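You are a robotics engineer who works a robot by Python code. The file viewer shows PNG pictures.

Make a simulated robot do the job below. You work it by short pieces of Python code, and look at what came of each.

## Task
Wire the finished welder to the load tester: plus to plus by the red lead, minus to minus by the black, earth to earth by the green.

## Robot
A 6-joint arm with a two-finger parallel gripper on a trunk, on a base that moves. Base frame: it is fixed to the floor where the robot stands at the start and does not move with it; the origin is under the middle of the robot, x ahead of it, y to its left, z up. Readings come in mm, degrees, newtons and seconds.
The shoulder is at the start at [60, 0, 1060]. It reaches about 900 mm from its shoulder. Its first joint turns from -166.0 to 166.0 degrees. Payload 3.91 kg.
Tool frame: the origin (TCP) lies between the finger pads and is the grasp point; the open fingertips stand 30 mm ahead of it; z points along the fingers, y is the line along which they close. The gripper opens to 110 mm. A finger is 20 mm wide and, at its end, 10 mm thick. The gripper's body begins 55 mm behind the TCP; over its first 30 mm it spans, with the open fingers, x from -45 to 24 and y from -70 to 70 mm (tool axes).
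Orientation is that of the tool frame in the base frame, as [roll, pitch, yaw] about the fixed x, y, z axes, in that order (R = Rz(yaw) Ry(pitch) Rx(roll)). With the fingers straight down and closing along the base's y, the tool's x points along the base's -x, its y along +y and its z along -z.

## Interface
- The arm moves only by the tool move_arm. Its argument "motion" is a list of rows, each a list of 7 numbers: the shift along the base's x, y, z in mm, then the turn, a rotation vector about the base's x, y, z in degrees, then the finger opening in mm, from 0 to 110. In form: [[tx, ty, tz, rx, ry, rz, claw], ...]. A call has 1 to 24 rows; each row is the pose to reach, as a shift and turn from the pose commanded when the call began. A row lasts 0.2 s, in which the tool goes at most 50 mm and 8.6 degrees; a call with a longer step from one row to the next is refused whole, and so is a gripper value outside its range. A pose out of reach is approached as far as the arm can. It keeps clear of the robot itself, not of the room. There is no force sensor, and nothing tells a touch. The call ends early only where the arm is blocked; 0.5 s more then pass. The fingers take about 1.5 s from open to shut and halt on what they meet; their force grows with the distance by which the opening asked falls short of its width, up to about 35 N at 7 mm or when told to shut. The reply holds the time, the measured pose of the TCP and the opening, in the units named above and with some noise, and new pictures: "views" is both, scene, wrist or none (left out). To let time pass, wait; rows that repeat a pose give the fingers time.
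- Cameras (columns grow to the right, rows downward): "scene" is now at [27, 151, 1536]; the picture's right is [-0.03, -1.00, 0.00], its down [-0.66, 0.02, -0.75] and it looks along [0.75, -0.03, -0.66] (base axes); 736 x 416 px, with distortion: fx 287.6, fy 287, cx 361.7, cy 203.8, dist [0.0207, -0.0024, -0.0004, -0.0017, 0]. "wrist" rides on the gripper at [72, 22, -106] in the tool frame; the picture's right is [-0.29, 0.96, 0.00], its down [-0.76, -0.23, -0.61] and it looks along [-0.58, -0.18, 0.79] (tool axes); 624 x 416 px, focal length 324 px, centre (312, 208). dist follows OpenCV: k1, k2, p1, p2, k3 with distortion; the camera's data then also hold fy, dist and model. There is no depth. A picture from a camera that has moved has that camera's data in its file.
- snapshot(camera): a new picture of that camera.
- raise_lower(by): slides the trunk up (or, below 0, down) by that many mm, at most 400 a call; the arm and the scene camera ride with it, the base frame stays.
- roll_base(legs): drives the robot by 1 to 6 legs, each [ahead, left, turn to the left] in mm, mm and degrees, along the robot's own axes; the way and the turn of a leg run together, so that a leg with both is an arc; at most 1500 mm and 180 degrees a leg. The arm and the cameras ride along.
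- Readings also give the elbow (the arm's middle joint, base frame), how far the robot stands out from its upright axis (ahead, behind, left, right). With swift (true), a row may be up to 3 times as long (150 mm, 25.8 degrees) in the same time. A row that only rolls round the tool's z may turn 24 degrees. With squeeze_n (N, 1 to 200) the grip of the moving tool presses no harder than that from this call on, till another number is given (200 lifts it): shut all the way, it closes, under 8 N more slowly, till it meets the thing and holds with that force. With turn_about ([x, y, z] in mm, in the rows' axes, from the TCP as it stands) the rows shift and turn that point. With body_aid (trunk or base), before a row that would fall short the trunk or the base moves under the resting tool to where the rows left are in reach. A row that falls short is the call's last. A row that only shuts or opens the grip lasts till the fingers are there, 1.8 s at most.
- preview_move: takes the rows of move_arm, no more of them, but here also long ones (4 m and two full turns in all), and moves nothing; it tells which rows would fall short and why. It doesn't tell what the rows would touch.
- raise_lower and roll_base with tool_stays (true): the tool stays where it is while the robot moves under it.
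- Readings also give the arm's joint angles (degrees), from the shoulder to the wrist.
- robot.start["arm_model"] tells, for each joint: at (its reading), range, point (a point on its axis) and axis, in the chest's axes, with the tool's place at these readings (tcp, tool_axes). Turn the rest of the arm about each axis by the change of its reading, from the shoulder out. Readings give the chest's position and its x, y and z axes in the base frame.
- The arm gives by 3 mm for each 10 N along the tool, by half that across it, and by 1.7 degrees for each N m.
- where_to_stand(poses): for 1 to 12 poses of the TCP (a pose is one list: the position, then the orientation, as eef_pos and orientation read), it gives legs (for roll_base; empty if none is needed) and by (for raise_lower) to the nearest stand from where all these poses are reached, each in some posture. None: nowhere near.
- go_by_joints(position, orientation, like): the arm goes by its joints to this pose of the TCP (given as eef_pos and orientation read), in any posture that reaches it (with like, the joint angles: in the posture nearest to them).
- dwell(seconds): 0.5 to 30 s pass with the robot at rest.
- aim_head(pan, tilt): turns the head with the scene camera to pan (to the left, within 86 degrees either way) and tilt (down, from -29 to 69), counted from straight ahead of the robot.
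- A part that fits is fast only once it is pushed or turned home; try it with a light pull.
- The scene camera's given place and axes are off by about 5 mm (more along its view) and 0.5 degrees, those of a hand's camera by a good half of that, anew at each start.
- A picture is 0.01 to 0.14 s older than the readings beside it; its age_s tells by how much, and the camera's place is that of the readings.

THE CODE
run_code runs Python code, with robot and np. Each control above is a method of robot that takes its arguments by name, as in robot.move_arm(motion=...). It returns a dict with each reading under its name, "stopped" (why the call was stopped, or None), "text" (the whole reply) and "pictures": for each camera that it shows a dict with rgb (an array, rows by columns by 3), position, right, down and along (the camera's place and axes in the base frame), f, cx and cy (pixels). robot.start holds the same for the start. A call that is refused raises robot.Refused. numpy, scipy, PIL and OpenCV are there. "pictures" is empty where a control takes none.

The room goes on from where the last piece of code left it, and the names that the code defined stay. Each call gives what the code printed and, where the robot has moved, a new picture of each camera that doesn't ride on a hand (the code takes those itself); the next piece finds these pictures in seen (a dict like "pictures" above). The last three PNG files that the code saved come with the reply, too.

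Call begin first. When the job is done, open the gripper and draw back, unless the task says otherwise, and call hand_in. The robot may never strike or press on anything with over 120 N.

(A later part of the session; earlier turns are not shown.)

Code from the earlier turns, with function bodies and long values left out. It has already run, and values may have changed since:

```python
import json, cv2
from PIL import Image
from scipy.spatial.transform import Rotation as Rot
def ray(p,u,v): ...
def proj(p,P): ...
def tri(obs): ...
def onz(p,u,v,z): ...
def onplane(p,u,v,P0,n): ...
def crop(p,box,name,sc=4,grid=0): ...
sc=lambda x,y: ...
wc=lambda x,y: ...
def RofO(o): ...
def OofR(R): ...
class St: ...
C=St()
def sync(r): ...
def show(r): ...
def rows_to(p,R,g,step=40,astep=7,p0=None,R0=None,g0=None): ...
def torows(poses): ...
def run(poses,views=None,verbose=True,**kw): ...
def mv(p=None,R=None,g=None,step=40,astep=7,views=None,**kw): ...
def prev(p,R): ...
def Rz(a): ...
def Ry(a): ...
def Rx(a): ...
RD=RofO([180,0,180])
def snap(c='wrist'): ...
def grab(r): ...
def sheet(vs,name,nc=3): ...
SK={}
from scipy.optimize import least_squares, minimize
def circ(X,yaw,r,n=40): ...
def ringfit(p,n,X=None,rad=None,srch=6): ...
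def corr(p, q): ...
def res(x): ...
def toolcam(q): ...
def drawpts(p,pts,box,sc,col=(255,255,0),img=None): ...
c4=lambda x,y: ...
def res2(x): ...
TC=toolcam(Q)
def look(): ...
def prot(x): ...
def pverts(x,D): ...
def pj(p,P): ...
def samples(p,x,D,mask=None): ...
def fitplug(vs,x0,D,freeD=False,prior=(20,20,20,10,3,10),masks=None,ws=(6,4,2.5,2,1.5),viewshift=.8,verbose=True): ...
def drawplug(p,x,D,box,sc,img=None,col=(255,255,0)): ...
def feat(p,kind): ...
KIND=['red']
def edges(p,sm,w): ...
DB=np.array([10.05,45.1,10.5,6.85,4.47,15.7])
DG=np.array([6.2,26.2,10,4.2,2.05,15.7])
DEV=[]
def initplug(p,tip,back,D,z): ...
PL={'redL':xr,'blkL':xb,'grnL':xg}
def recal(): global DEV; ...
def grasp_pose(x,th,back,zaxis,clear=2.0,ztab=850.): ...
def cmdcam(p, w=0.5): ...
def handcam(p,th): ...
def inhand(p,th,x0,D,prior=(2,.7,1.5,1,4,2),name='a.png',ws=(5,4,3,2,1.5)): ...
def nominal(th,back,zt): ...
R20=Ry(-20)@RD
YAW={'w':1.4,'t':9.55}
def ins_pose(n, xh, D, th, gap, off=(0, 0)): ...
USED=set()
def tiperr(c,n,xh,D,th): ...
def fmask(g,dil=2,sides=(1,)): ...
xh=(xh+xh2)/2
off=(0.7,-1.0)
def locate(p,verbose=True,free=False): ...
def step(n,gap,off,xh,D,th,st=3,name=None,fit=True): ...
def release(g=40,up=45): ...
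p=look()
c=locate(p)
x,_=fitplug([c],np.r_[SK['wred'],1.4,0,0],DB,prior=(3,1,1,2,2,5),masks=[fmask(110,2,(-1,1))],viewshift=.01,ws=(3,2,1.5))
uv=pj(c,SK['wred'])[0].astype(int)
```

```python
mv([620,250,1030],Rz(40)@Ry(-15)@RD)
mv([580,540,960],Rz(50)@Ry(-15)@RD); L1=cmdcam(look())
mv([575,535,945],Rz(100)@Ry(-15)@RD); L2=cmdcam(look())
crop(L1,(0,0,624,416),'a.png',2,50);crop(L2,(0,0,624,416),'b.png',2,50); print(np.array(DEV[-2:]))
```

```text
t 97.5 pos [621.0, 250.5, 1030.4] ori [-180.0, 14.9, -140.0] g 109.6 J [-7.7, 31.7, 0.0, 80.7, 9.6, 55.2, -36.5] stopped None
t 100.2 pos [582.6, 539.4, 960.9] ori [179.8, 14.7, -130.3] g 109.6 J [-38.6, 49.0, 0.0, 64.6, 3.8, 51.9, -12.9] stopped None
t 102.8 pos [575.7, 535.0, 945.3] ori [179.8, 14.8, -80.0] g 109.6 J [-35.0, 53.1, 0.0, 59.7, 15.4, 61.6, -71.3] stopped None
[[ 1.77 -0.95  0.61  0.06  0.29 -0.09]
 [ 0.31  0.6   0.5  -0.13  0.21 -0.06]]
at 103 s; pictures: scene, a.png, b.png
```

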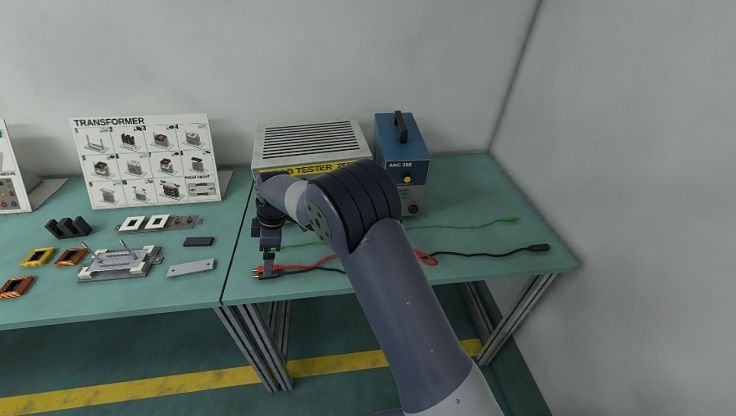

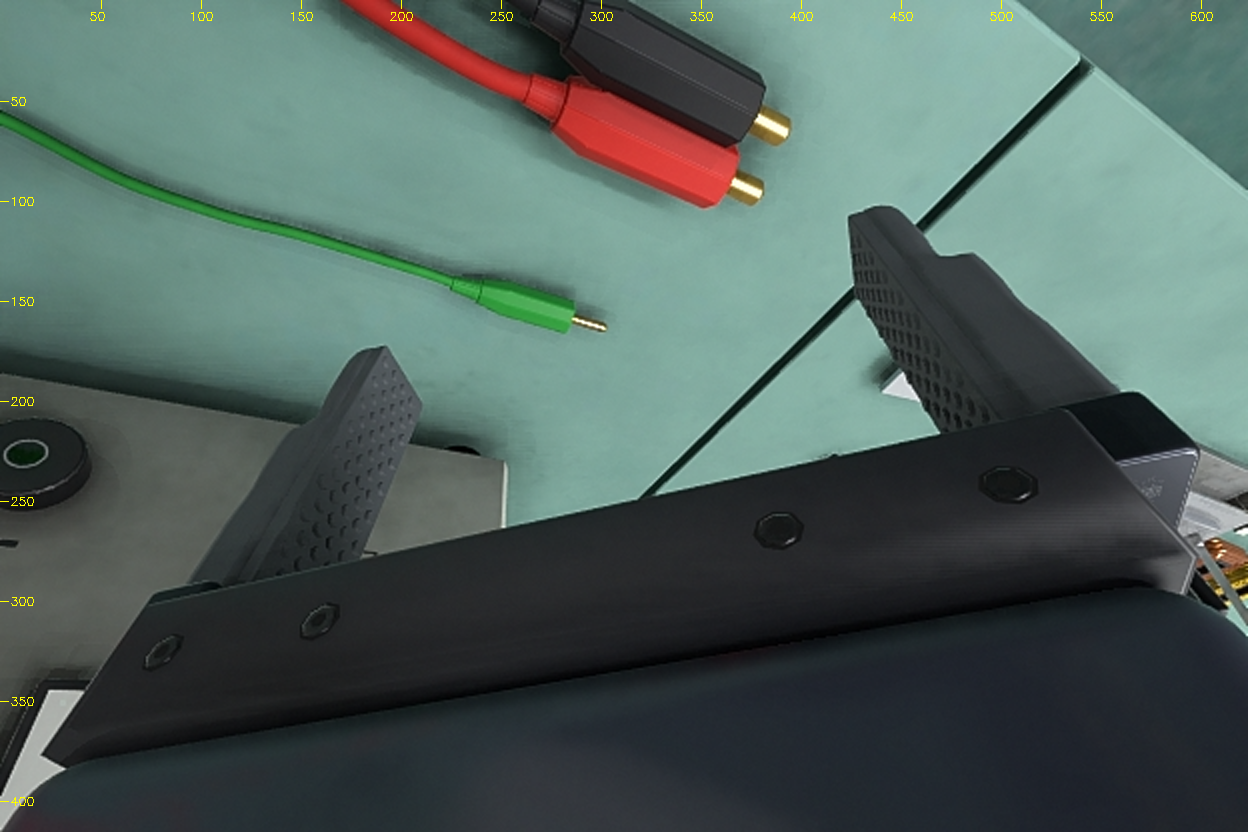

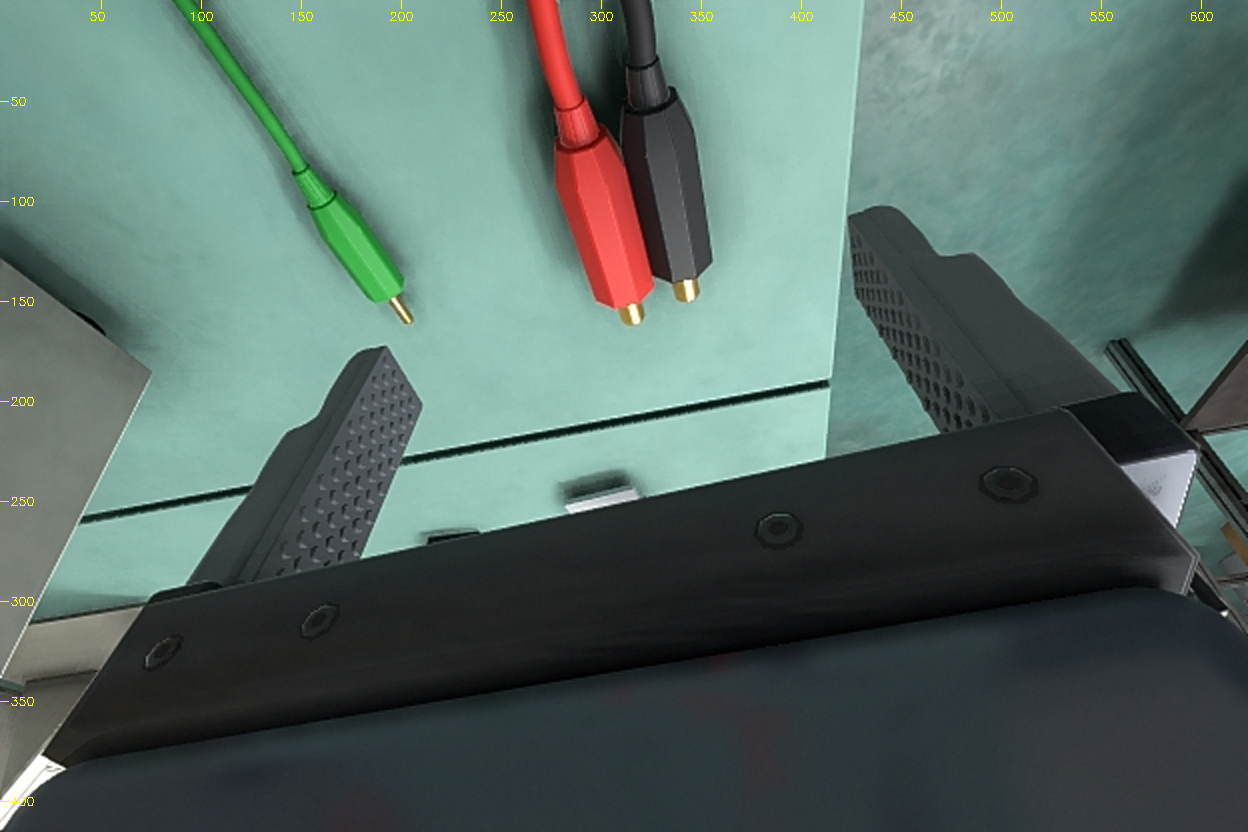

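```python
for n,tip,back,D,z in [('red',(633,319),(569,101),DB,860),('blk',(688,296),(643,60),DB,860),('grn',(411,321),(300,170),DG,856)]:
    KIND[0]=n; x0=initplug(L2,wc(*tip),wc(*back),D,z); print(x0)
    PL[n+'L'],_=fitplug([L1,L2],x0,D,ws=(4,3,2,1.5),prior=(5,5,1,5,1,20))
mv([585,455,950],Rz(100)@Ry(-5)@RD); L3=cmdcam(look())
def topview(p,xr,yr,z,s=4):
    # rows: x descending, cols: y descending (as seen from the robot)
    X,Y=np.meshgrid(np.arange(xr[1],xr[0],-1/s),np.arange(yr[1],yr[0],-1/s),indexing='ij')
    P=np.stack([X.ravel(),Y.ravel(),np.full(X.size,z)],1)
    U=(proj(p,P) if 'dist' in p else pj(p,P)).astype(np.float32).reshape(*X.shape,2)
    a=cv2.remap(p['rgb'],U[...,0],U[...,1],cv2.INTER_CUBIC)
    st=20 if s>=3 else 50
    for x in range((xr[0]//st+1)*st,xr[1],st): v=int((xr[1]-x)*s); cv2.line(a,(0,v),(10,v),(255,255,0)); cv2.putText(a,str(x),(12,v+4),0,.4,(255,255,0))
    for y in range((yr[0]//st+1)*st,yr[1],st): u=int((yr[1]-y)*s); cv2.line(a,(u,0),(u,10),(255,255,0)); cv2.putText(a,str(y),(u-12,22),0,.4,(255,255,0))
    return a
Image.fromarray(topview(L3,(490,690),(370,620),856,5)).save('a.png')
```

```text
[571.93 581.06 860.    96.15   0.     0.  ]
pose [571.64 581.95 859.16  96.31  -0.29   0.72] sd [0.34 0.4  0.49 0.13 0.31 0.91] D [10.05 45.1  10.5   6.85  4.47 15.7 ] sh [-0.33 -0.56 -0.01  0.18] n [73, 87] rms 0.21
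[551.9  573.71 860.    96.07   0.     0.  ]
pose [551.36 573.54 860.3   96.31  -0.73   0.95] sd [0.3  0.4  0.48 0.12 0.36 1.04] D [10.05 45.1  10.5   6.85  4.47 15.7 ] sh [-0.43 -0.07 -1.19  0.05] n [91, 90] rms 0.26
[650.73 571.65 856.    98.46   0.     0.  ]
pose [650.3  571.3  856.82  97.27  -0.75  -7.22] sd [0.59 0.55 0.69 0.49 0.67 2.98] D [ 6.2  26.2  10.    4.2   2.05 15.7 ] sh [ 0.21 -0.28 -0.21  0.35] n [57, 63] rms 0.15
t 104.3 pos [584.8, 453.9, 951.4] ori [179.8, 4.9, -80.0] g 109.6 J [-31.0, 49.0, 0.0, 65.3, 5.2, 64.1, -70.8] stopped None
at 105 s; pictures: scene, a.png
```

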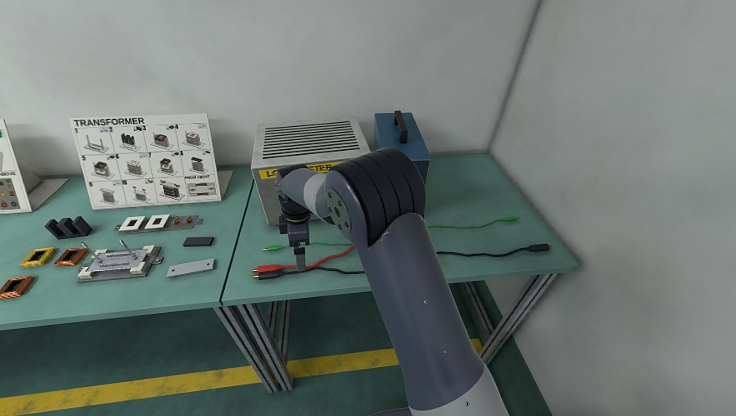

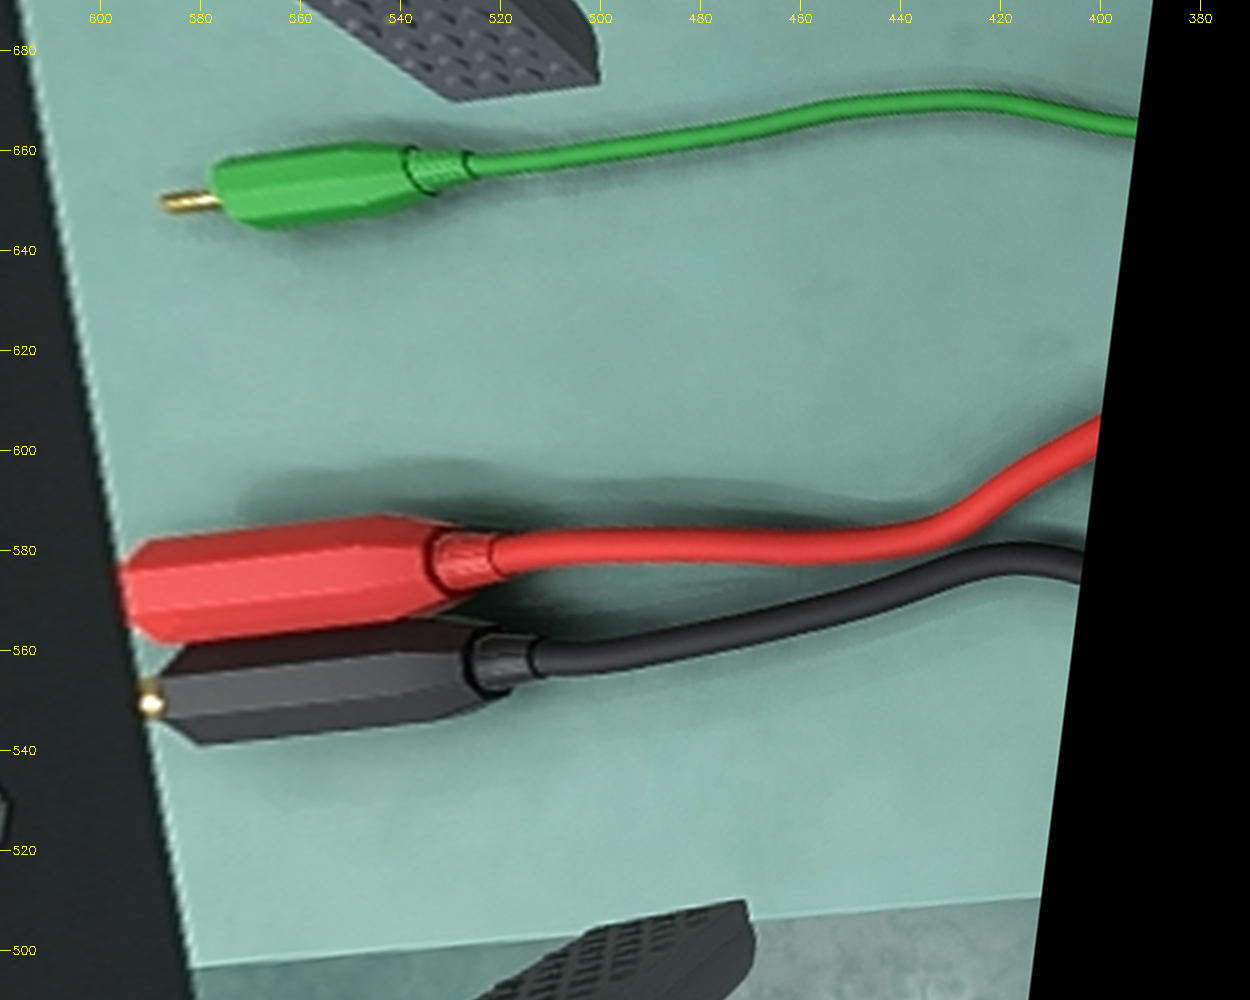

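```python
Rg=Rz(95)@RD
mv([585.5,501,930],Rg,g=24); mv([585.5,501,903],step=10); p=cmdcam(look()); print(DEV[-1])
a=topview(p,(540,620),(450,560),857,8)
for sx in(-1,1):
    pts=[C.p+Rg@[x,sx*y,0] for x,y in((-10,12.7),(10,12.7),(10,22),(-10,22))]
    cv2.polylines(a,[np.array([[(560-q[1])*8,(620-q[0])*8] for q in pts],np.int32)],True,(0,255,255))
Image.fromarray(a).save('a.png'); crop(p,(160,0,480,280),'b.png',3)
```

```text
t 105.6 pos [584.7, 502.5, 929.8] ori [180.0, -0.3, -85.1] g 57.7 J [-36.6, 55.6, 0.0, 56.6, -0.3, 67.9, -58.0] stopped None
t 106.7 pos [585.4, 500.5, 904.9] ori [-179.9, -0.1, -85.0] g 24.0 J [-36.4, 57.5, 0.0, 57.9, 0.0, 64.5, -58.2] stopped None
[-0.39 -0.82  1.84 -0.02  0.    0.07]
at 107 s; pictures: scene, a.png, b.png
```

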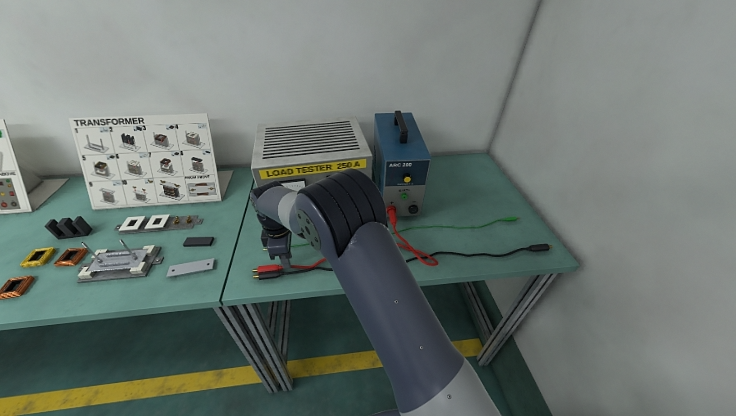

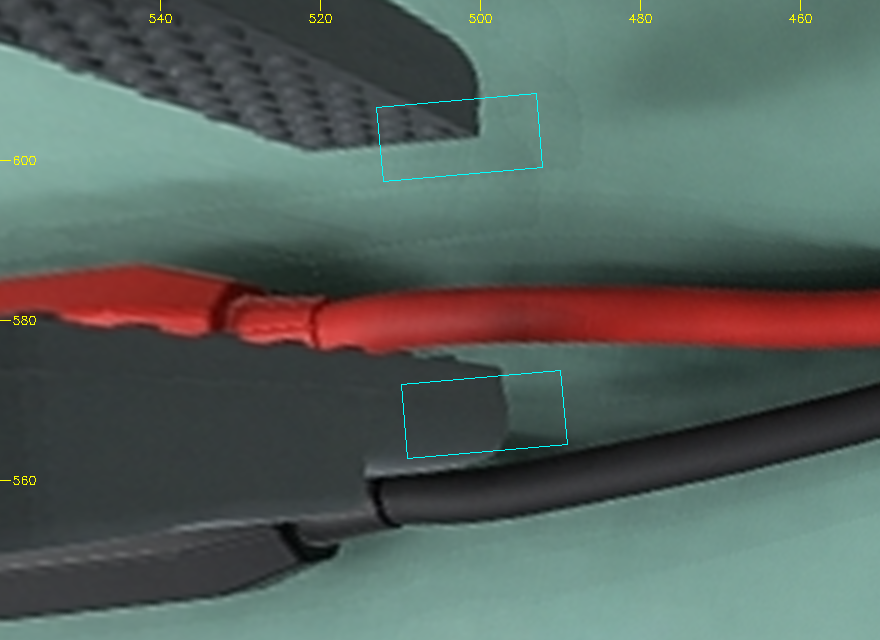

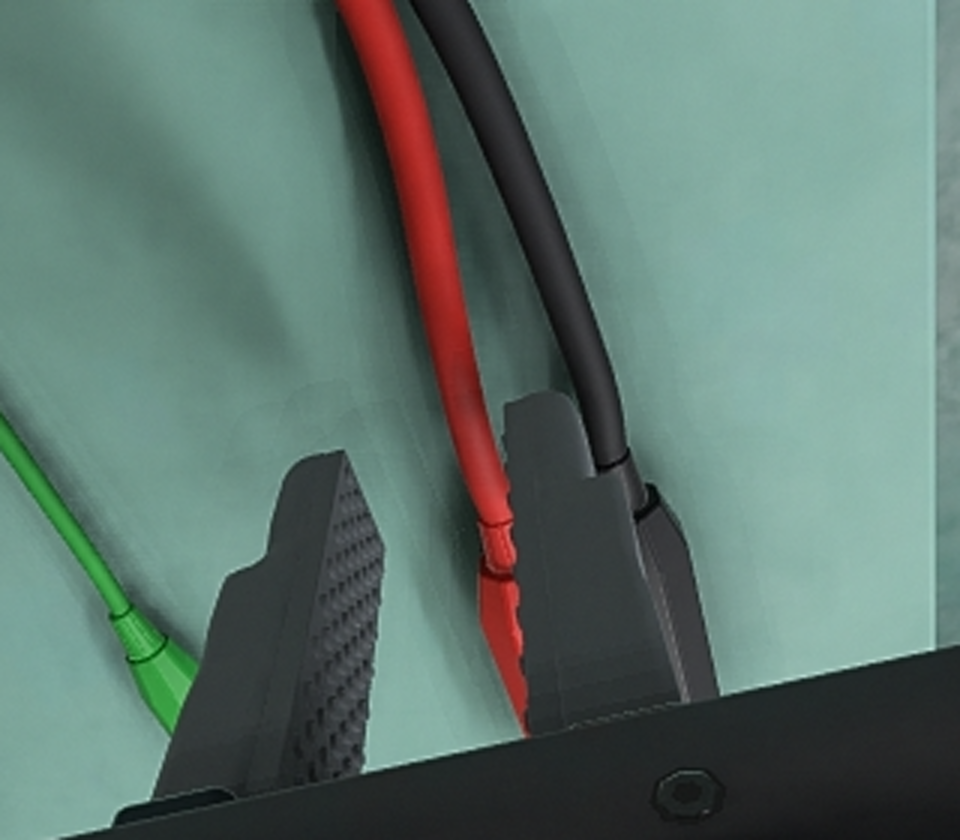

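```python
mv([587.2,501,903]); mv([587.2,501,882],step=5); p=look(); print(DEV[-1]); crop(p,(160,0,480,280),'a.png',3)
r=mv(g=3)
mv([620,495,884],step=4); p=look(); crop(p,(160,0,480,280),'b.png',3)
mv(g=22); robot.dwell(seconds=.5); mv(C.p+[0,0,50],step=12)
mv([610,535,945],Rz(100)@Ry(-15)@RD,g=60); L2=cmdcam(look()); crop(L2,(0,0,624,416),'c.png',2,50)
```

```text
t 107.8 pos [587.4, 499.9, 904.2] ori [-179.9, -0.1, -85.0] g 24.0 J [-36.3, 57.6, 0.0, 57.7, 0.0, 64.6, -58.3] stopped None
t 109.2 pos [586.9, 501.2, 881.0] ori [-179.9, -0.1, -85.0] g 24.0 J [-36.3, 59.6, 0.0, 58.0, 0.0, 62.3, -58.3] stopped None
[-0.13 -0.55 -0.63  0.02 -0.04 -0.04]
t 110.2 pos [586.6, 501.1, 881.1] ori [-180.0, -0.2, -85.0] g 6.2 J [-36.3, 59.6, 0.0, 58.0, 0.0, 62.4, -58.3] stopped None
t 112.6 pos [621.1, 493.3, 883.1] ori [-180.0, -0.1, -85.0] g 6.2 J [-34.0, 63.0, 0.0, 50.6, 0.0, 66.3, -60.6] stopped None
t 113.6 pos [620.8, 493.2, 883.1] ori [179.9, -0.2, -84.9] g 22.0 J [-34.0, 63.0, 0.0, 50.6, 0.0, 66.4, -60.7] stopped None
t 115.6 pos [620.8, 494.3, 934.1] ori [-180.0, -0.2, -84.9] g 22.0 J [-34.0, 59.1, 0.0, 48.8, 0.0, 72.0, -60.7] stopped None
t 116.5 pos [611.1, 533.4, 946.0] ori [179.9, 14.8, -80.0] g 60.2 J [-33.0, 57.4, 0.0, 51.5, 14.9, 65.9, -72.1] stopped None
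at 117 s; pictures: scene, a.png, b.png, c.png
```

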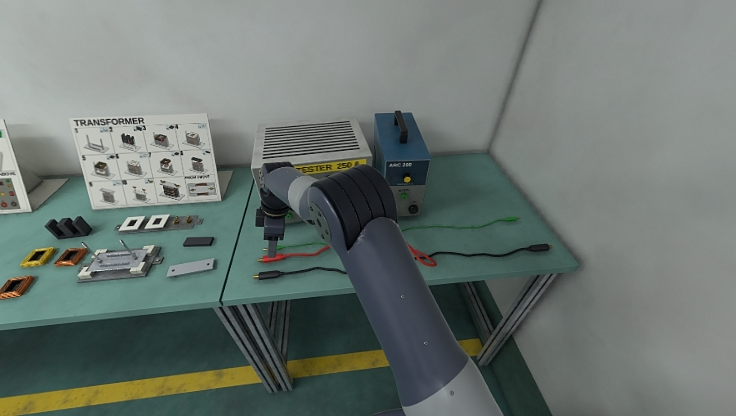

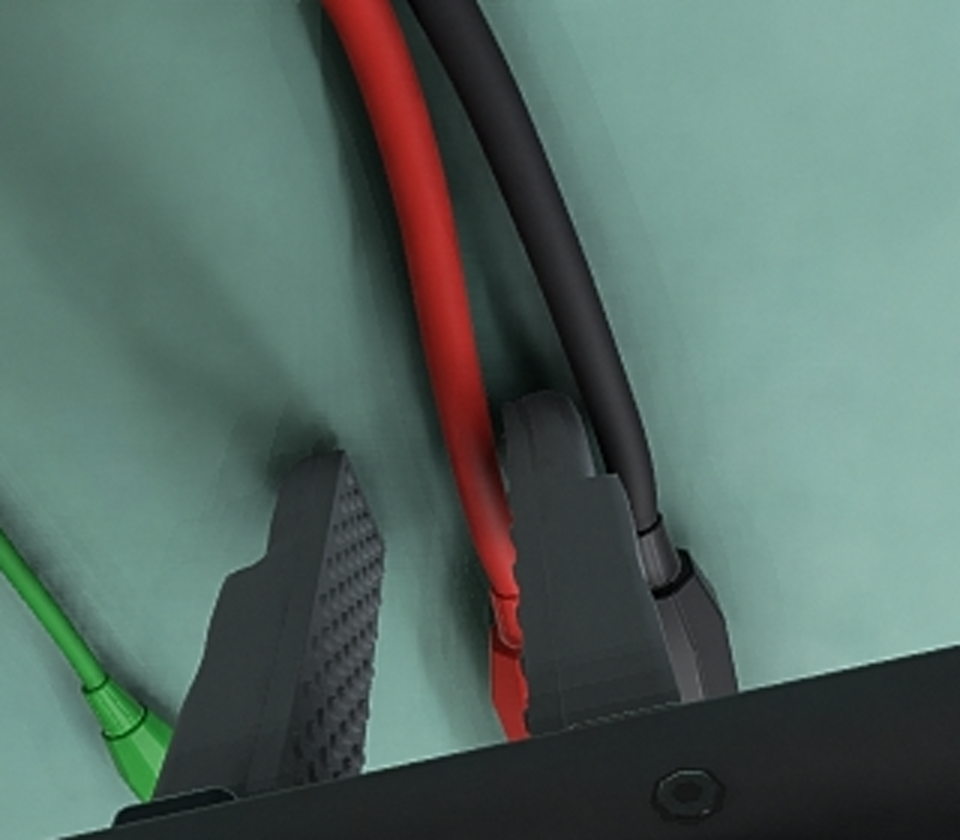

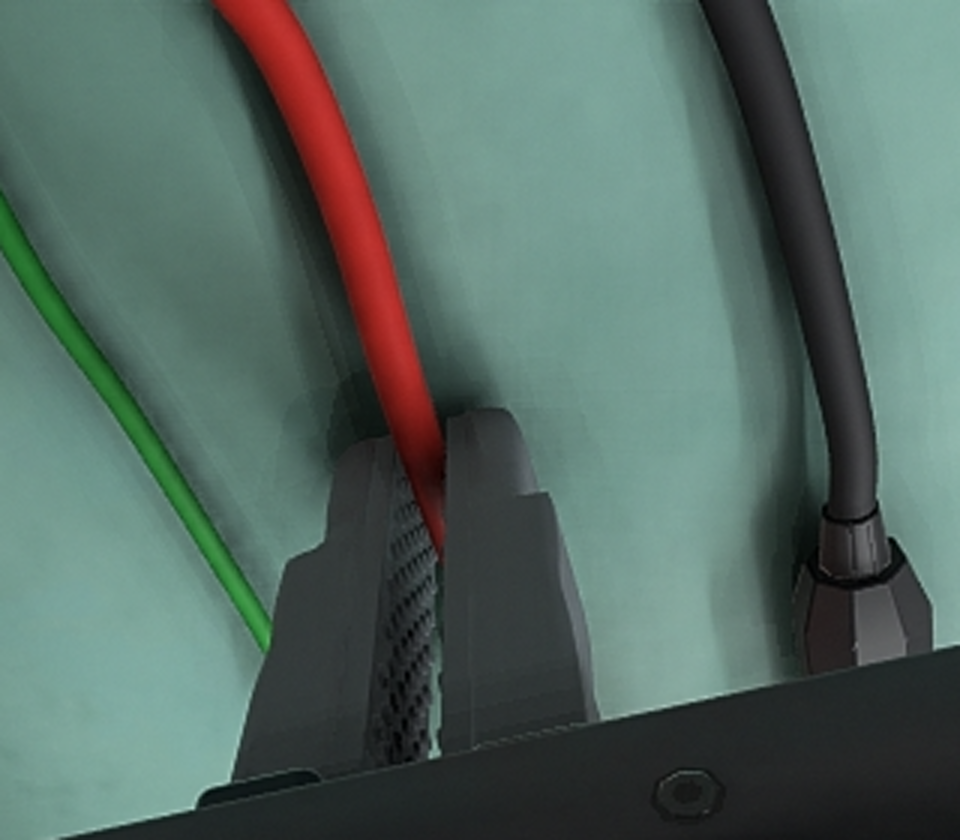

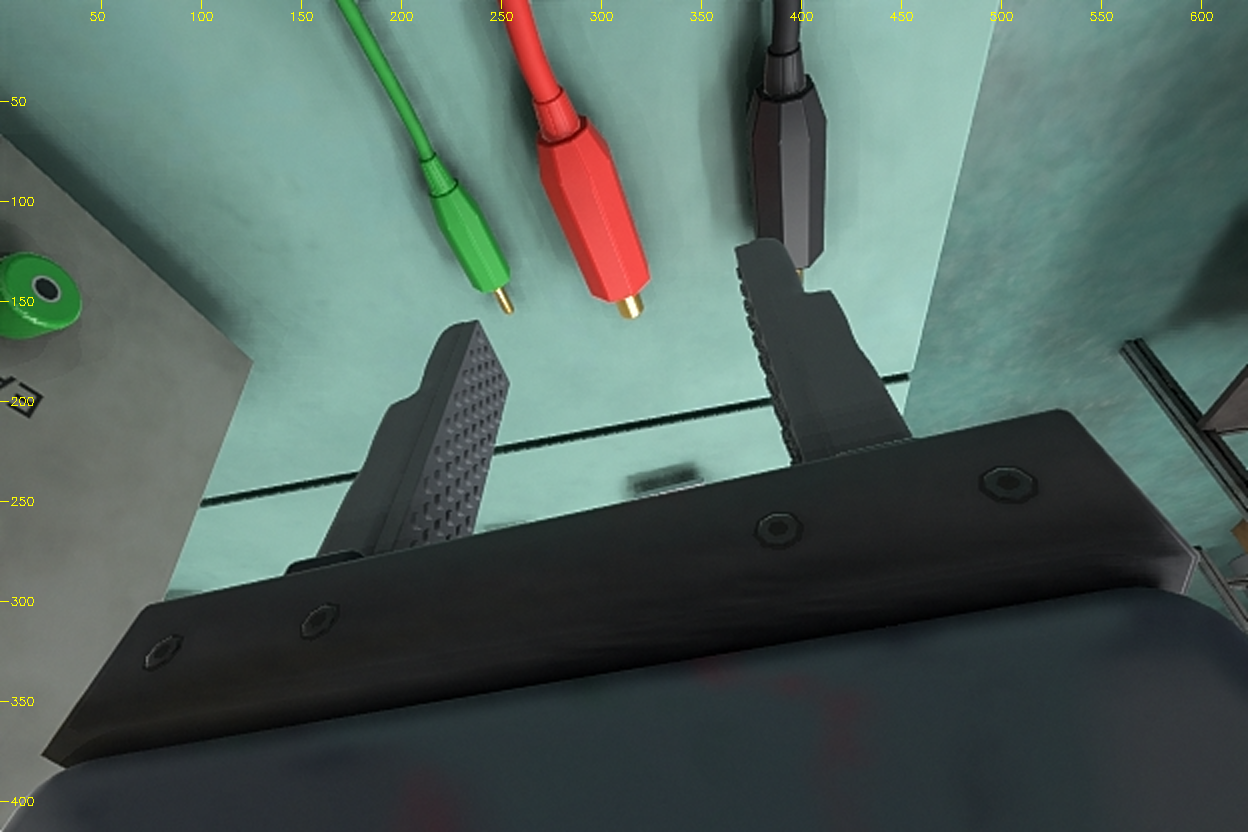

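```python
def pick(x,D,th,back,gopen,zaxis,clear=2.0):
    gp,gR,zt=grasp_pose(x,th,back,zaxis,clear)
    mv(gp+[0,0,55],gR,g=gopen,verbose=False); mv(gp+[0,0,25],step=15,verbose=False); p=cmdcam(look())
    x,_=fitplug([p],np.r_[x[:2],zaxis,x[3:]],D,prior=(5,5,.3,3,.5,5),viewshift=.01,ws=(4,3,2,1.5),masks=[fmask(gopen,2,(-1,1))])
    Image.fromarray(drawplug(p,x,D,(160,0,480,280),3)).save('a.png')
    gp,gR,zt=grasp_pose(x,th,back,zaxis,clear)
    dz=p['P']-C.p; print('dev',dz)
    mv(gp-dz*.7,gR,step=8,verbose=False); look()
    mv(g=0); robot.dwell(seconds=.5); p0=look()
    nom=nominal(th,back,zt); print('nominal',nom)
    xh=inhand(p0,th,nom,D,name='b.png')
    mv(C.p+[0,0,40],step=10); p1=look()
    xh=inhand(p1,th,xh,D,name='c.png',prior=(1,.5,.7,.7,2,2))
    return xh
KIND[0]='red'; x0=initplug(L2,wc(632,313),wc(548,92),DB,860); print(x0)
x,_=fitplug([L2],x0,DB,ws=(4,3,2,1.5),prior=(5,5,.3,5,1,20),viewshift=.01)
xh=pick(x,DB,20,27,36,860)
```

```text
[608.38 577.36 860.    99.55   0.     0.  ]
pose [608.18 577.13 860.    99.95  -0.26   0.04] sd [0.06 0.27 0.28 0.13 0.48 1.04] D [10.05 45.1  10.5   6.85  4.47 15.7 ] sh [ 0. -0.] n [91] rms 0.08
pose [608.21 576.39 859.92  99.92  -0.28  -1.44] sd [0.06 0.3  0.24 0.11 0.3  0.88] D [10.05 45.1  10.5   6.85  4.47 15.7 ] sh [-0. -0.] n [94] rms 0.1
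dev [-0.24 -0.52 -0.14]
t 121.5 pos [613.9, 540.2, 883.9] ori [-180.0, 19.7, -80.0] g 19.1 J [-31.9, 62.9, 0.0, 53.1, 21.8, 58.1, -78.4] stopped None
nominal [ 35.49   0.   -23.32   0.     0.     0.  ]
pose [ 36.05   0.21 -23.84   0.14   0.22   0.51] sd [0.43 0.18 0.34 0.2  0.52 1.16] D [10.05 45.1  10.5   6.85  4.47 15.7 ] sh [ 0. -0.] n [52] rms 0.11
t 123.7 pos [614.2, 540.9, 923.6] ori [-180.0, 19.8, -80.0] g 19.1 J [-31.9, 59.5, 0.0, 52.3, 20.9, 61.9, -76.6] stopped None
pose [ 36.68   0.14 -24.05   0.16   0.3   -0.3 ] sd [0.39 0.16 0.31 0.19 0.5  1.19] D [10.05 45.1  10.5   6.85  4.47 15.7 ] sh [-0. -0.] n [52] rms 0.15
at 124 s; pictures: scene, a.png, b.png, c.png
```

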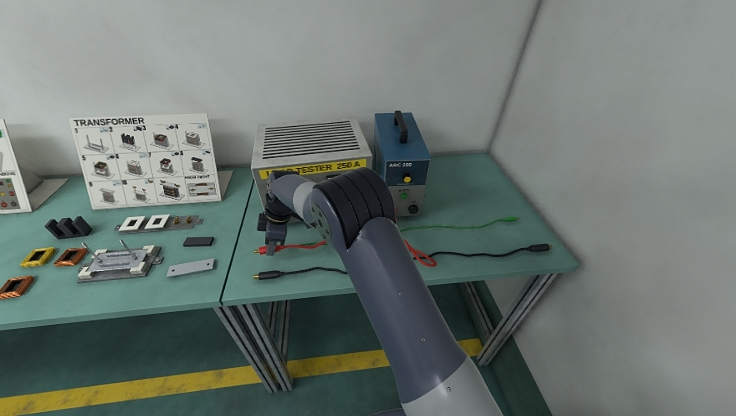

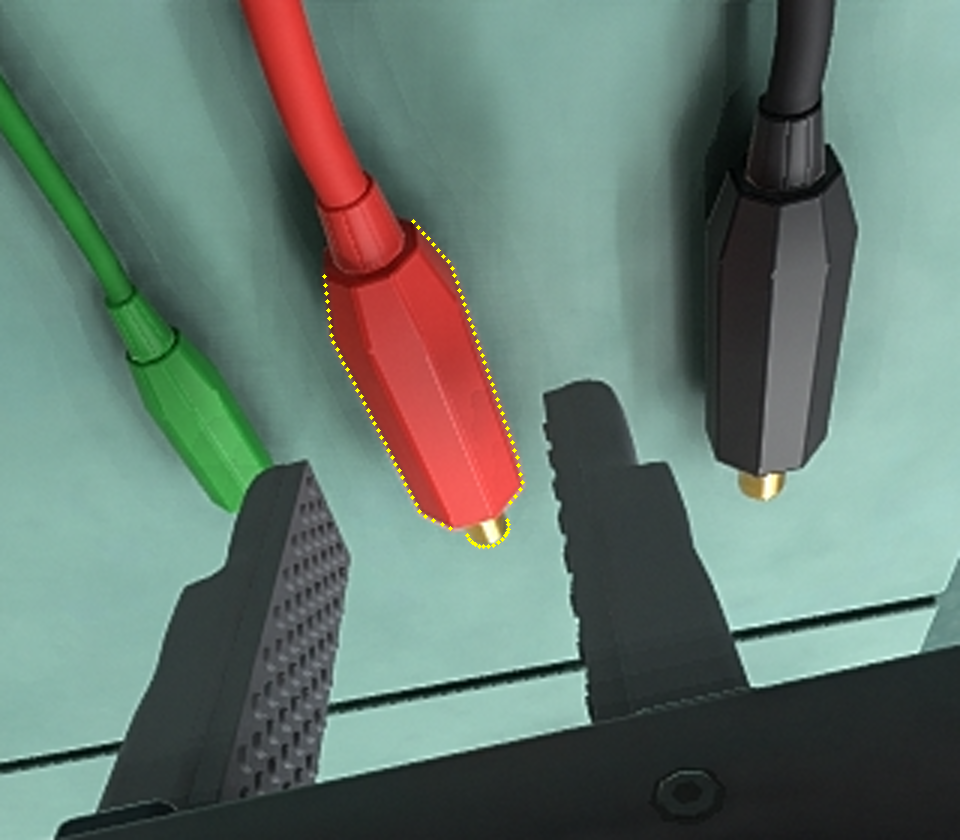

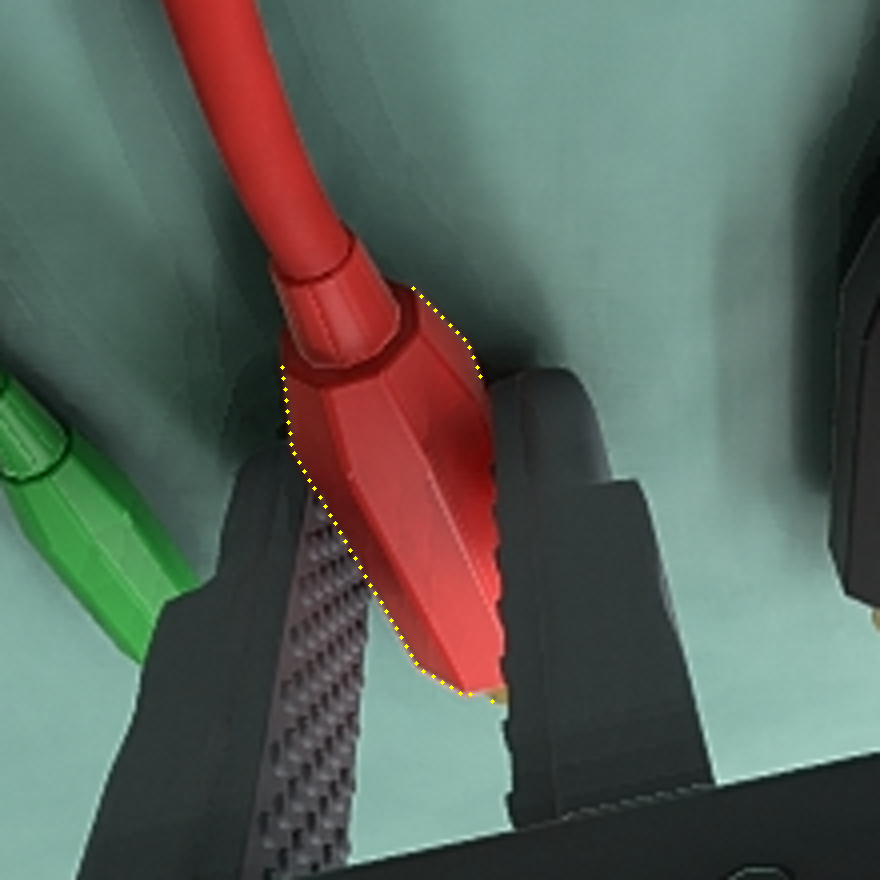

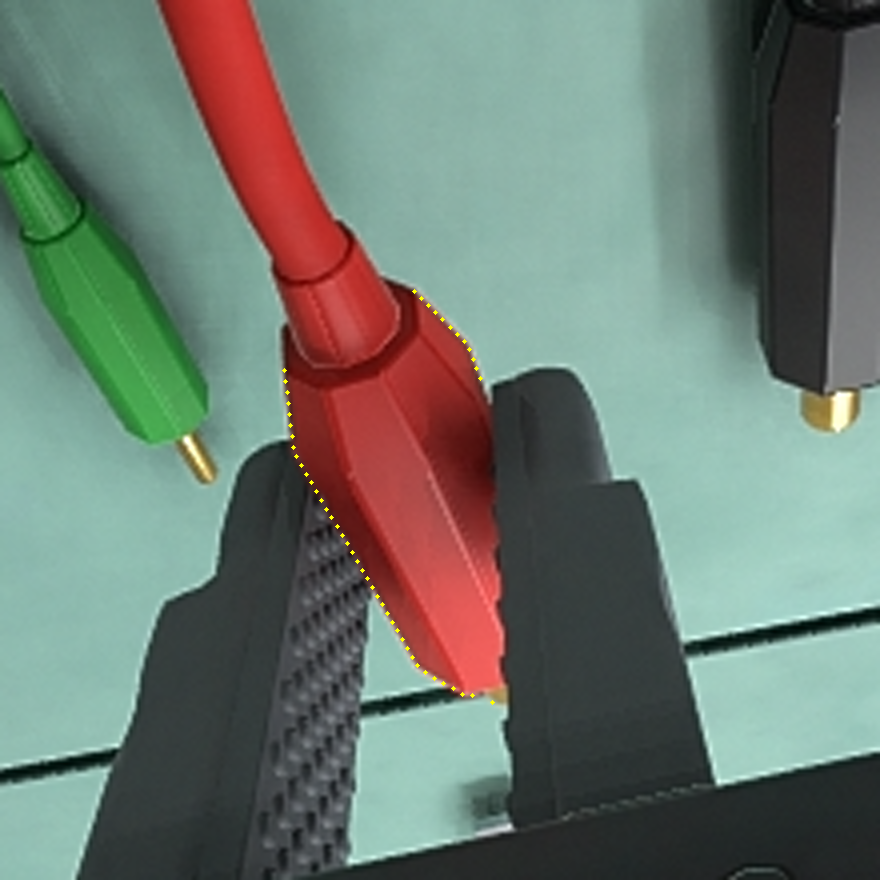

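```python
mv([615,510,975],Rz(90)@R20,step=15,astep=4)
mv([630,400,985],Rz(45)@R20,step=15,astep=4)
mv([650,300,965],Rz(9.55)@R20,step=15,astep=4)
p=look(); crop(p,(0,0,624,416),'a.png',2,50)
xh=inhand(p,20,np.array([35.6,0,-23.3,0,0,0]),DB,name=None,prior=(1.5,.3,.25,.4,1.5,2))
def sight(n,xh,D,th,lst=((18,(11,0)),(14,(9,0)))):
    E=[]
    for gap,off in lst:
        P,R=ins_pose(n,xh,D,th,gap,off); mv(P,R,step=10,verbose=False)
        p=look(); c=locate(p); e,a=tiperr(c,n,xh,D,th); E.append(e-[-gap,*off]); print('err',E[-1],a,DEV[-1])
    pts=np.vstack([pj(c,circ(SK[m],YAW[m[0]],2.85 if 'grn' in m else 5.3,16)) for m in SK]+[pj(handcam(p,th),pverts(xh,D)[-24::2])])
    Image.fromarray(drawpts(c,pts,(150,80,600,280),3)).save('b.png')
    return np.mean(E,0),p
E,p=sight('tred',xh,DB,20); print(E)
```

```text
t 125.7 pos [614.1, 508.6, 976.3] ori [179.9, 19.8, -90.0] g 19.1 J [-29.7, 51.2, 0.0, 58.4, 19.7, 61.5, -68.0] stopped None
t 128.4 pos [630.3, 399.1, 986.8] ori [-179.8, 19.6, -134.8] g 19.1 J [-22.9, 40.7, 0.0, 75.5, 10.0, 45.8, -27.8] stopped None
t 130.8 pos [649.7, 301.2, 966.5] ori [-179.9, 19.9, -170.5] g 19.1 J [-16.3, 39.7, 0.0, 81.6, -4.1, 39.0, 10.0] stopped None
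pose [ 35.48   0.36 -23.58   0.21  -0.34  -0.62] sd [0.33 0.12 0.2  0.17 0.47 1.13] D [10.05 45.1  10.5   6.85  4.47 15.7 ] sh [ 0. -0.] n [52] rms 0.18
  ring wgrn [ 2.38 -0.03] 2.74 7.0
  ring tred [1.47 0.67] 5.19 6.8
  ring tblk [1.92 0.89] 5.31 9.9
err [-0.6  -0.91 -0.35] [ 0.02 -0.07] [-0.02 -0.17  0.07 -0.19  0.04  0.18]
  ring tred [1.09 0.3 ] 5.25 5.7
  ring tblk [0.71 0.81] 5.26 10.0
err [-0.66 -0.85  0.21] [ 0.05 -0.08] [ 0.01 -0.78  0.81 -0.24  0.11  0.07]
[-0.63 -0.88 -0.07]
at 135 s; pictures: scene, a.png, b.png
```

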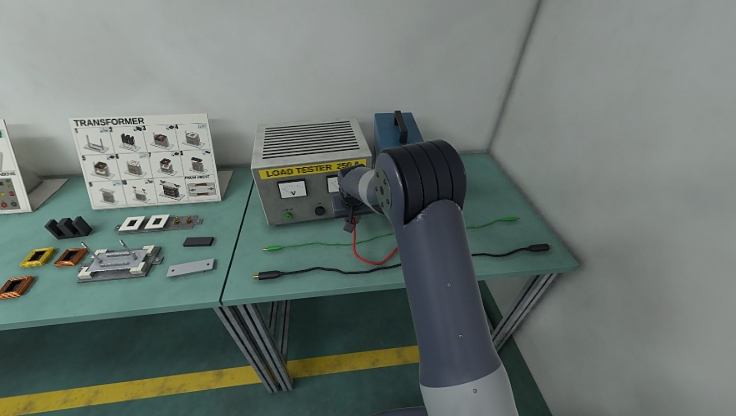

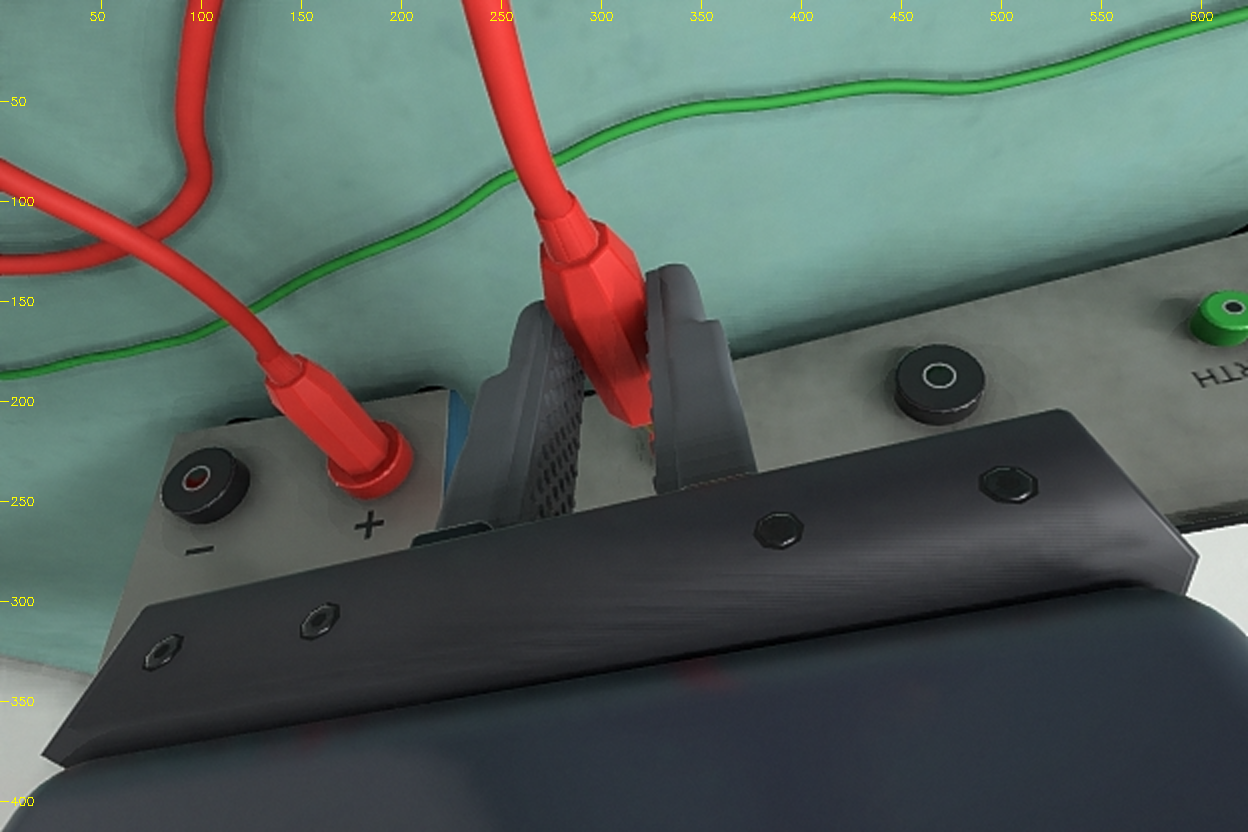

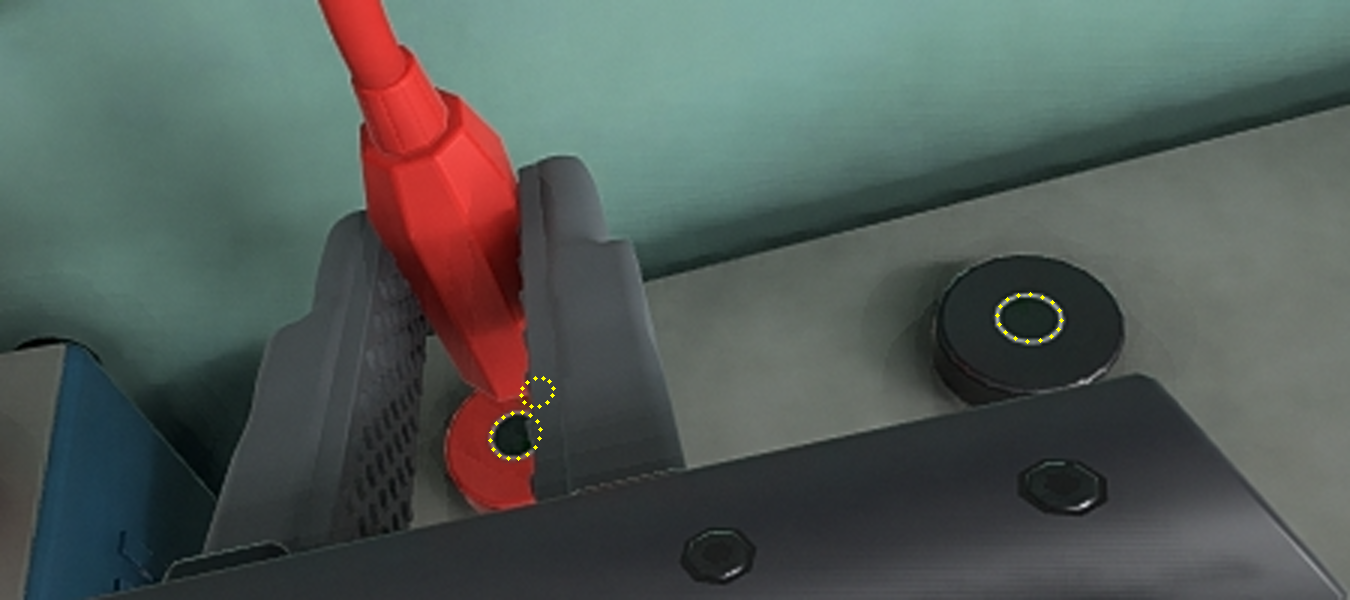

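```python
off=(-E[1],-E[2]); USED.add('tred')
p=step('tred',8,off,xh,DB,20,8)
p=step('tred',2,off,xh,DB,20,name='a.png')
p=step('tred',-2,off,xh,DB,20,2)
p=step('tred',-5,off,xh,DB,20,2,name='b.png')
```

```text
gap 8 tip [-7.56  0.54 -1.09] ang [0.07 0.19] dev [ 0.67  0.5  -0.23 -0.29  0.08  0.18] g 19.1 slip [ 0.35 -0.34  0.28]
gap 2 tip [-1.82  0.23 -0.73] ang [0.01 0.22] dev [ 0.55 -1.14 -0.9  -0.23  0.15  0.04] g 19.1 slip [ 0.21 -0.13  0.31]
gap -2 tip [ 2.58  0.03 -0.39] ang [-0.1 -0.3] dev [ 0.84  0.05  0.84 -0.21  0.1   0.08] g 19.1 slip [ 0.06 -0.37 -0.15]
gap -5 tip [ 4.9   0.16 -0.35] ang [ 0.07 -0.22] dev [ 0.04 -0.65  0.07 -0.25  0.23  0.22] g 19.1 slip [ 0.08 -0.22  0.04]
at 140 s; pictures: scene, a.png, b.png
```

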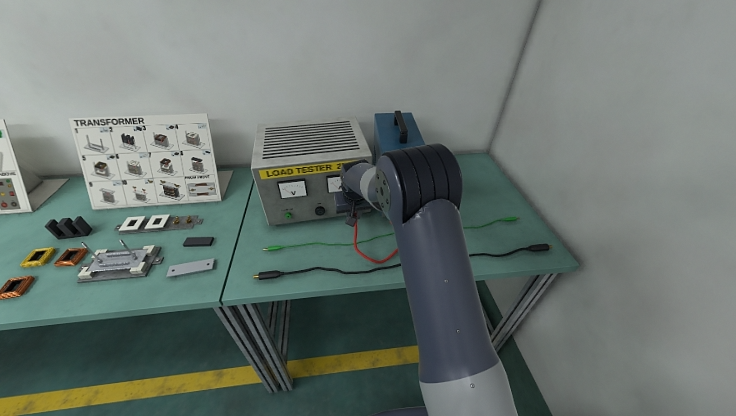

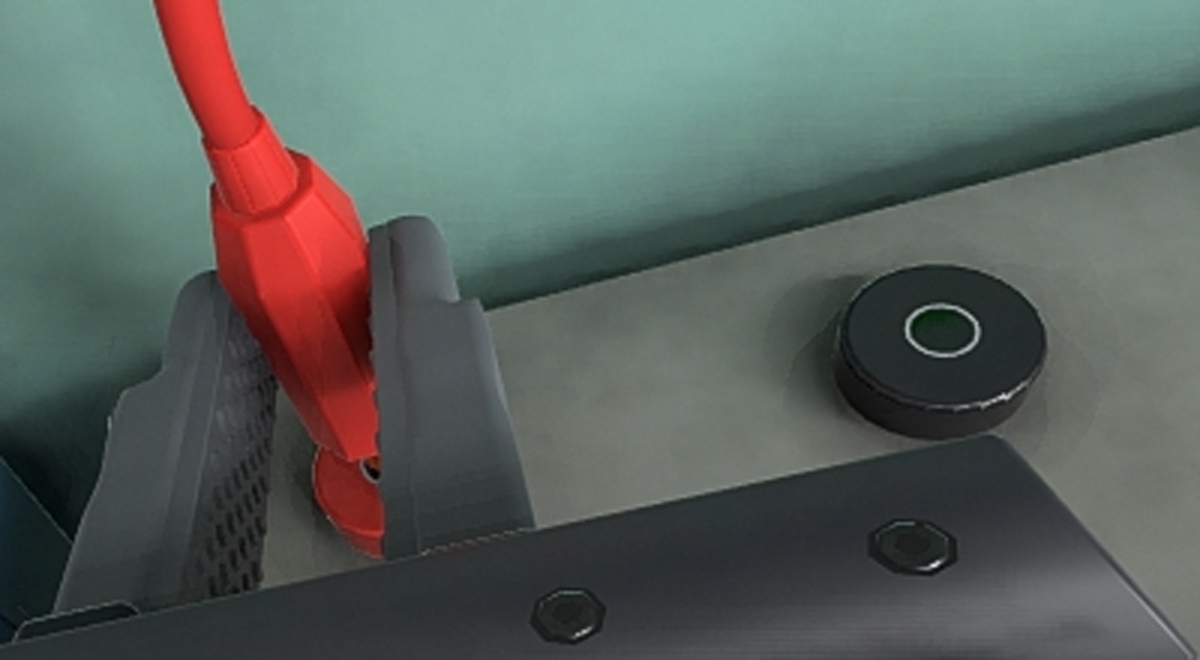

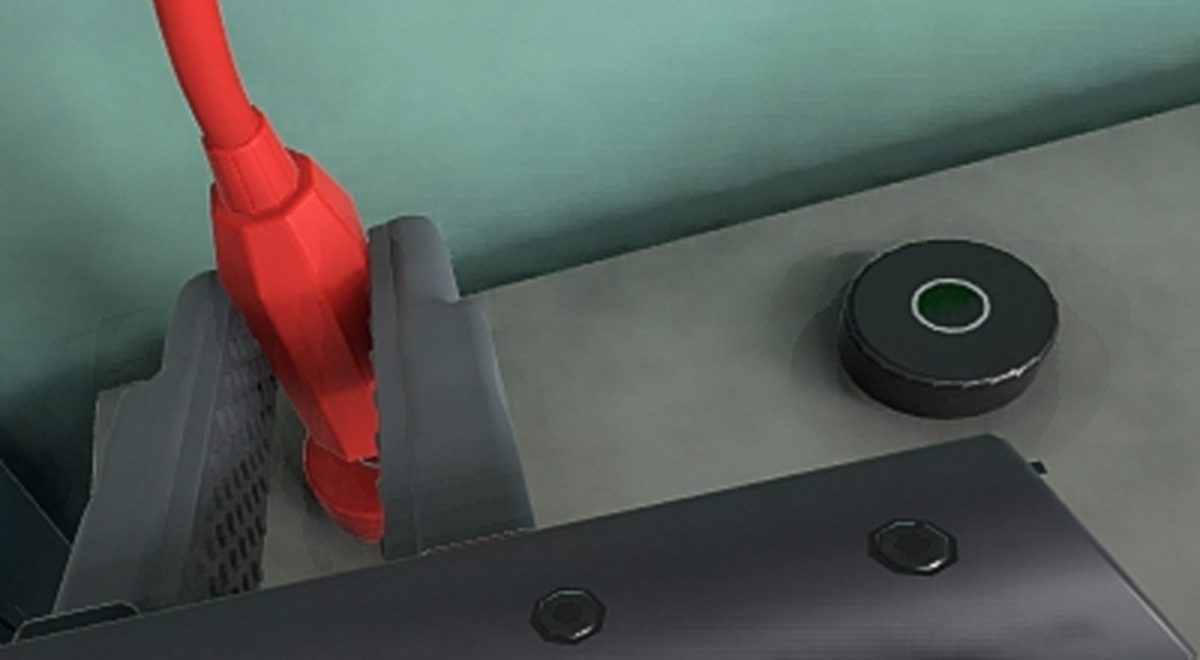

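```python
for g_ in(-10,-15,-18.5,-20.5,-22.5,-23.5,-16,-14): p=step('tred',g_,off,xh,DB,20,2,name='a.png')
```

```text
gap -10 tip [ 9.09 -0.13 -0.1 ] ang [ 0.08 -0.18] dev [-0.29 -1.91  0.24 -0.22  0.17  0.27] g 19.1 slip [ 0.15 -0.36  0.04]
gap -15 tip [11.19  0.26 -0.49] ang [-0.04 -0.65] dev [-3.32 -1.18  0.35 -0.39  0.54  0.13] g 19.1 slip [ 0.05 -0.27 -0.03]
gap -18.5 tip [12.11  0.18 -0.37] ang [ 0.06 -1.07] dev [-5.96 -1.62  0.75 -0.36  0.9   0.21] g 19.1 slip [ 0.11 -0.35 -0.08]
gap -20.5 tip [15.28  0.29 -0.62] ang [ 0.05 -1.2 ] dev [-5.14 -1.19 -0.01 -0.37  0.76  0.18] g 19.1 slip [-0.11 -0.36 -0.39]
gap -22.5 tip [16.49  0.37 -0.76] ang [ 0.07 -1.27] dev [-5.16 -0.96  1.26 -0.29  0.84  0.24] g 19.1 slip [-0.04 -0.43 -0.4 ]
gap -23.5 tip [16.49  0.36 -0.46] ang [ 0.13 -1.15] dev [-6.18 -1.13  1.31 -0.3   0.89  0.24] g 19.1 slip [-0.08 -0.23 -0.21]
gap -16 tip [16.38  0.34 -0.6 ] ang [-0.04 -0.48] dev [ 0.35  0.27  0.29 -0.21  0.21  0.08] g 19.1 slip [-0.02 -0.35 -0.29]
gap -14 tip [15.55 -0.06  0.08] ang [ 0.06 -0.05] dev [ 1.38 -0.76 -0.26 -0.23 -0.17  0.24] g 19.1 slip [-0.04 -0.26 -0.2 ]
at 149 s; pictures: scene, a.png
```

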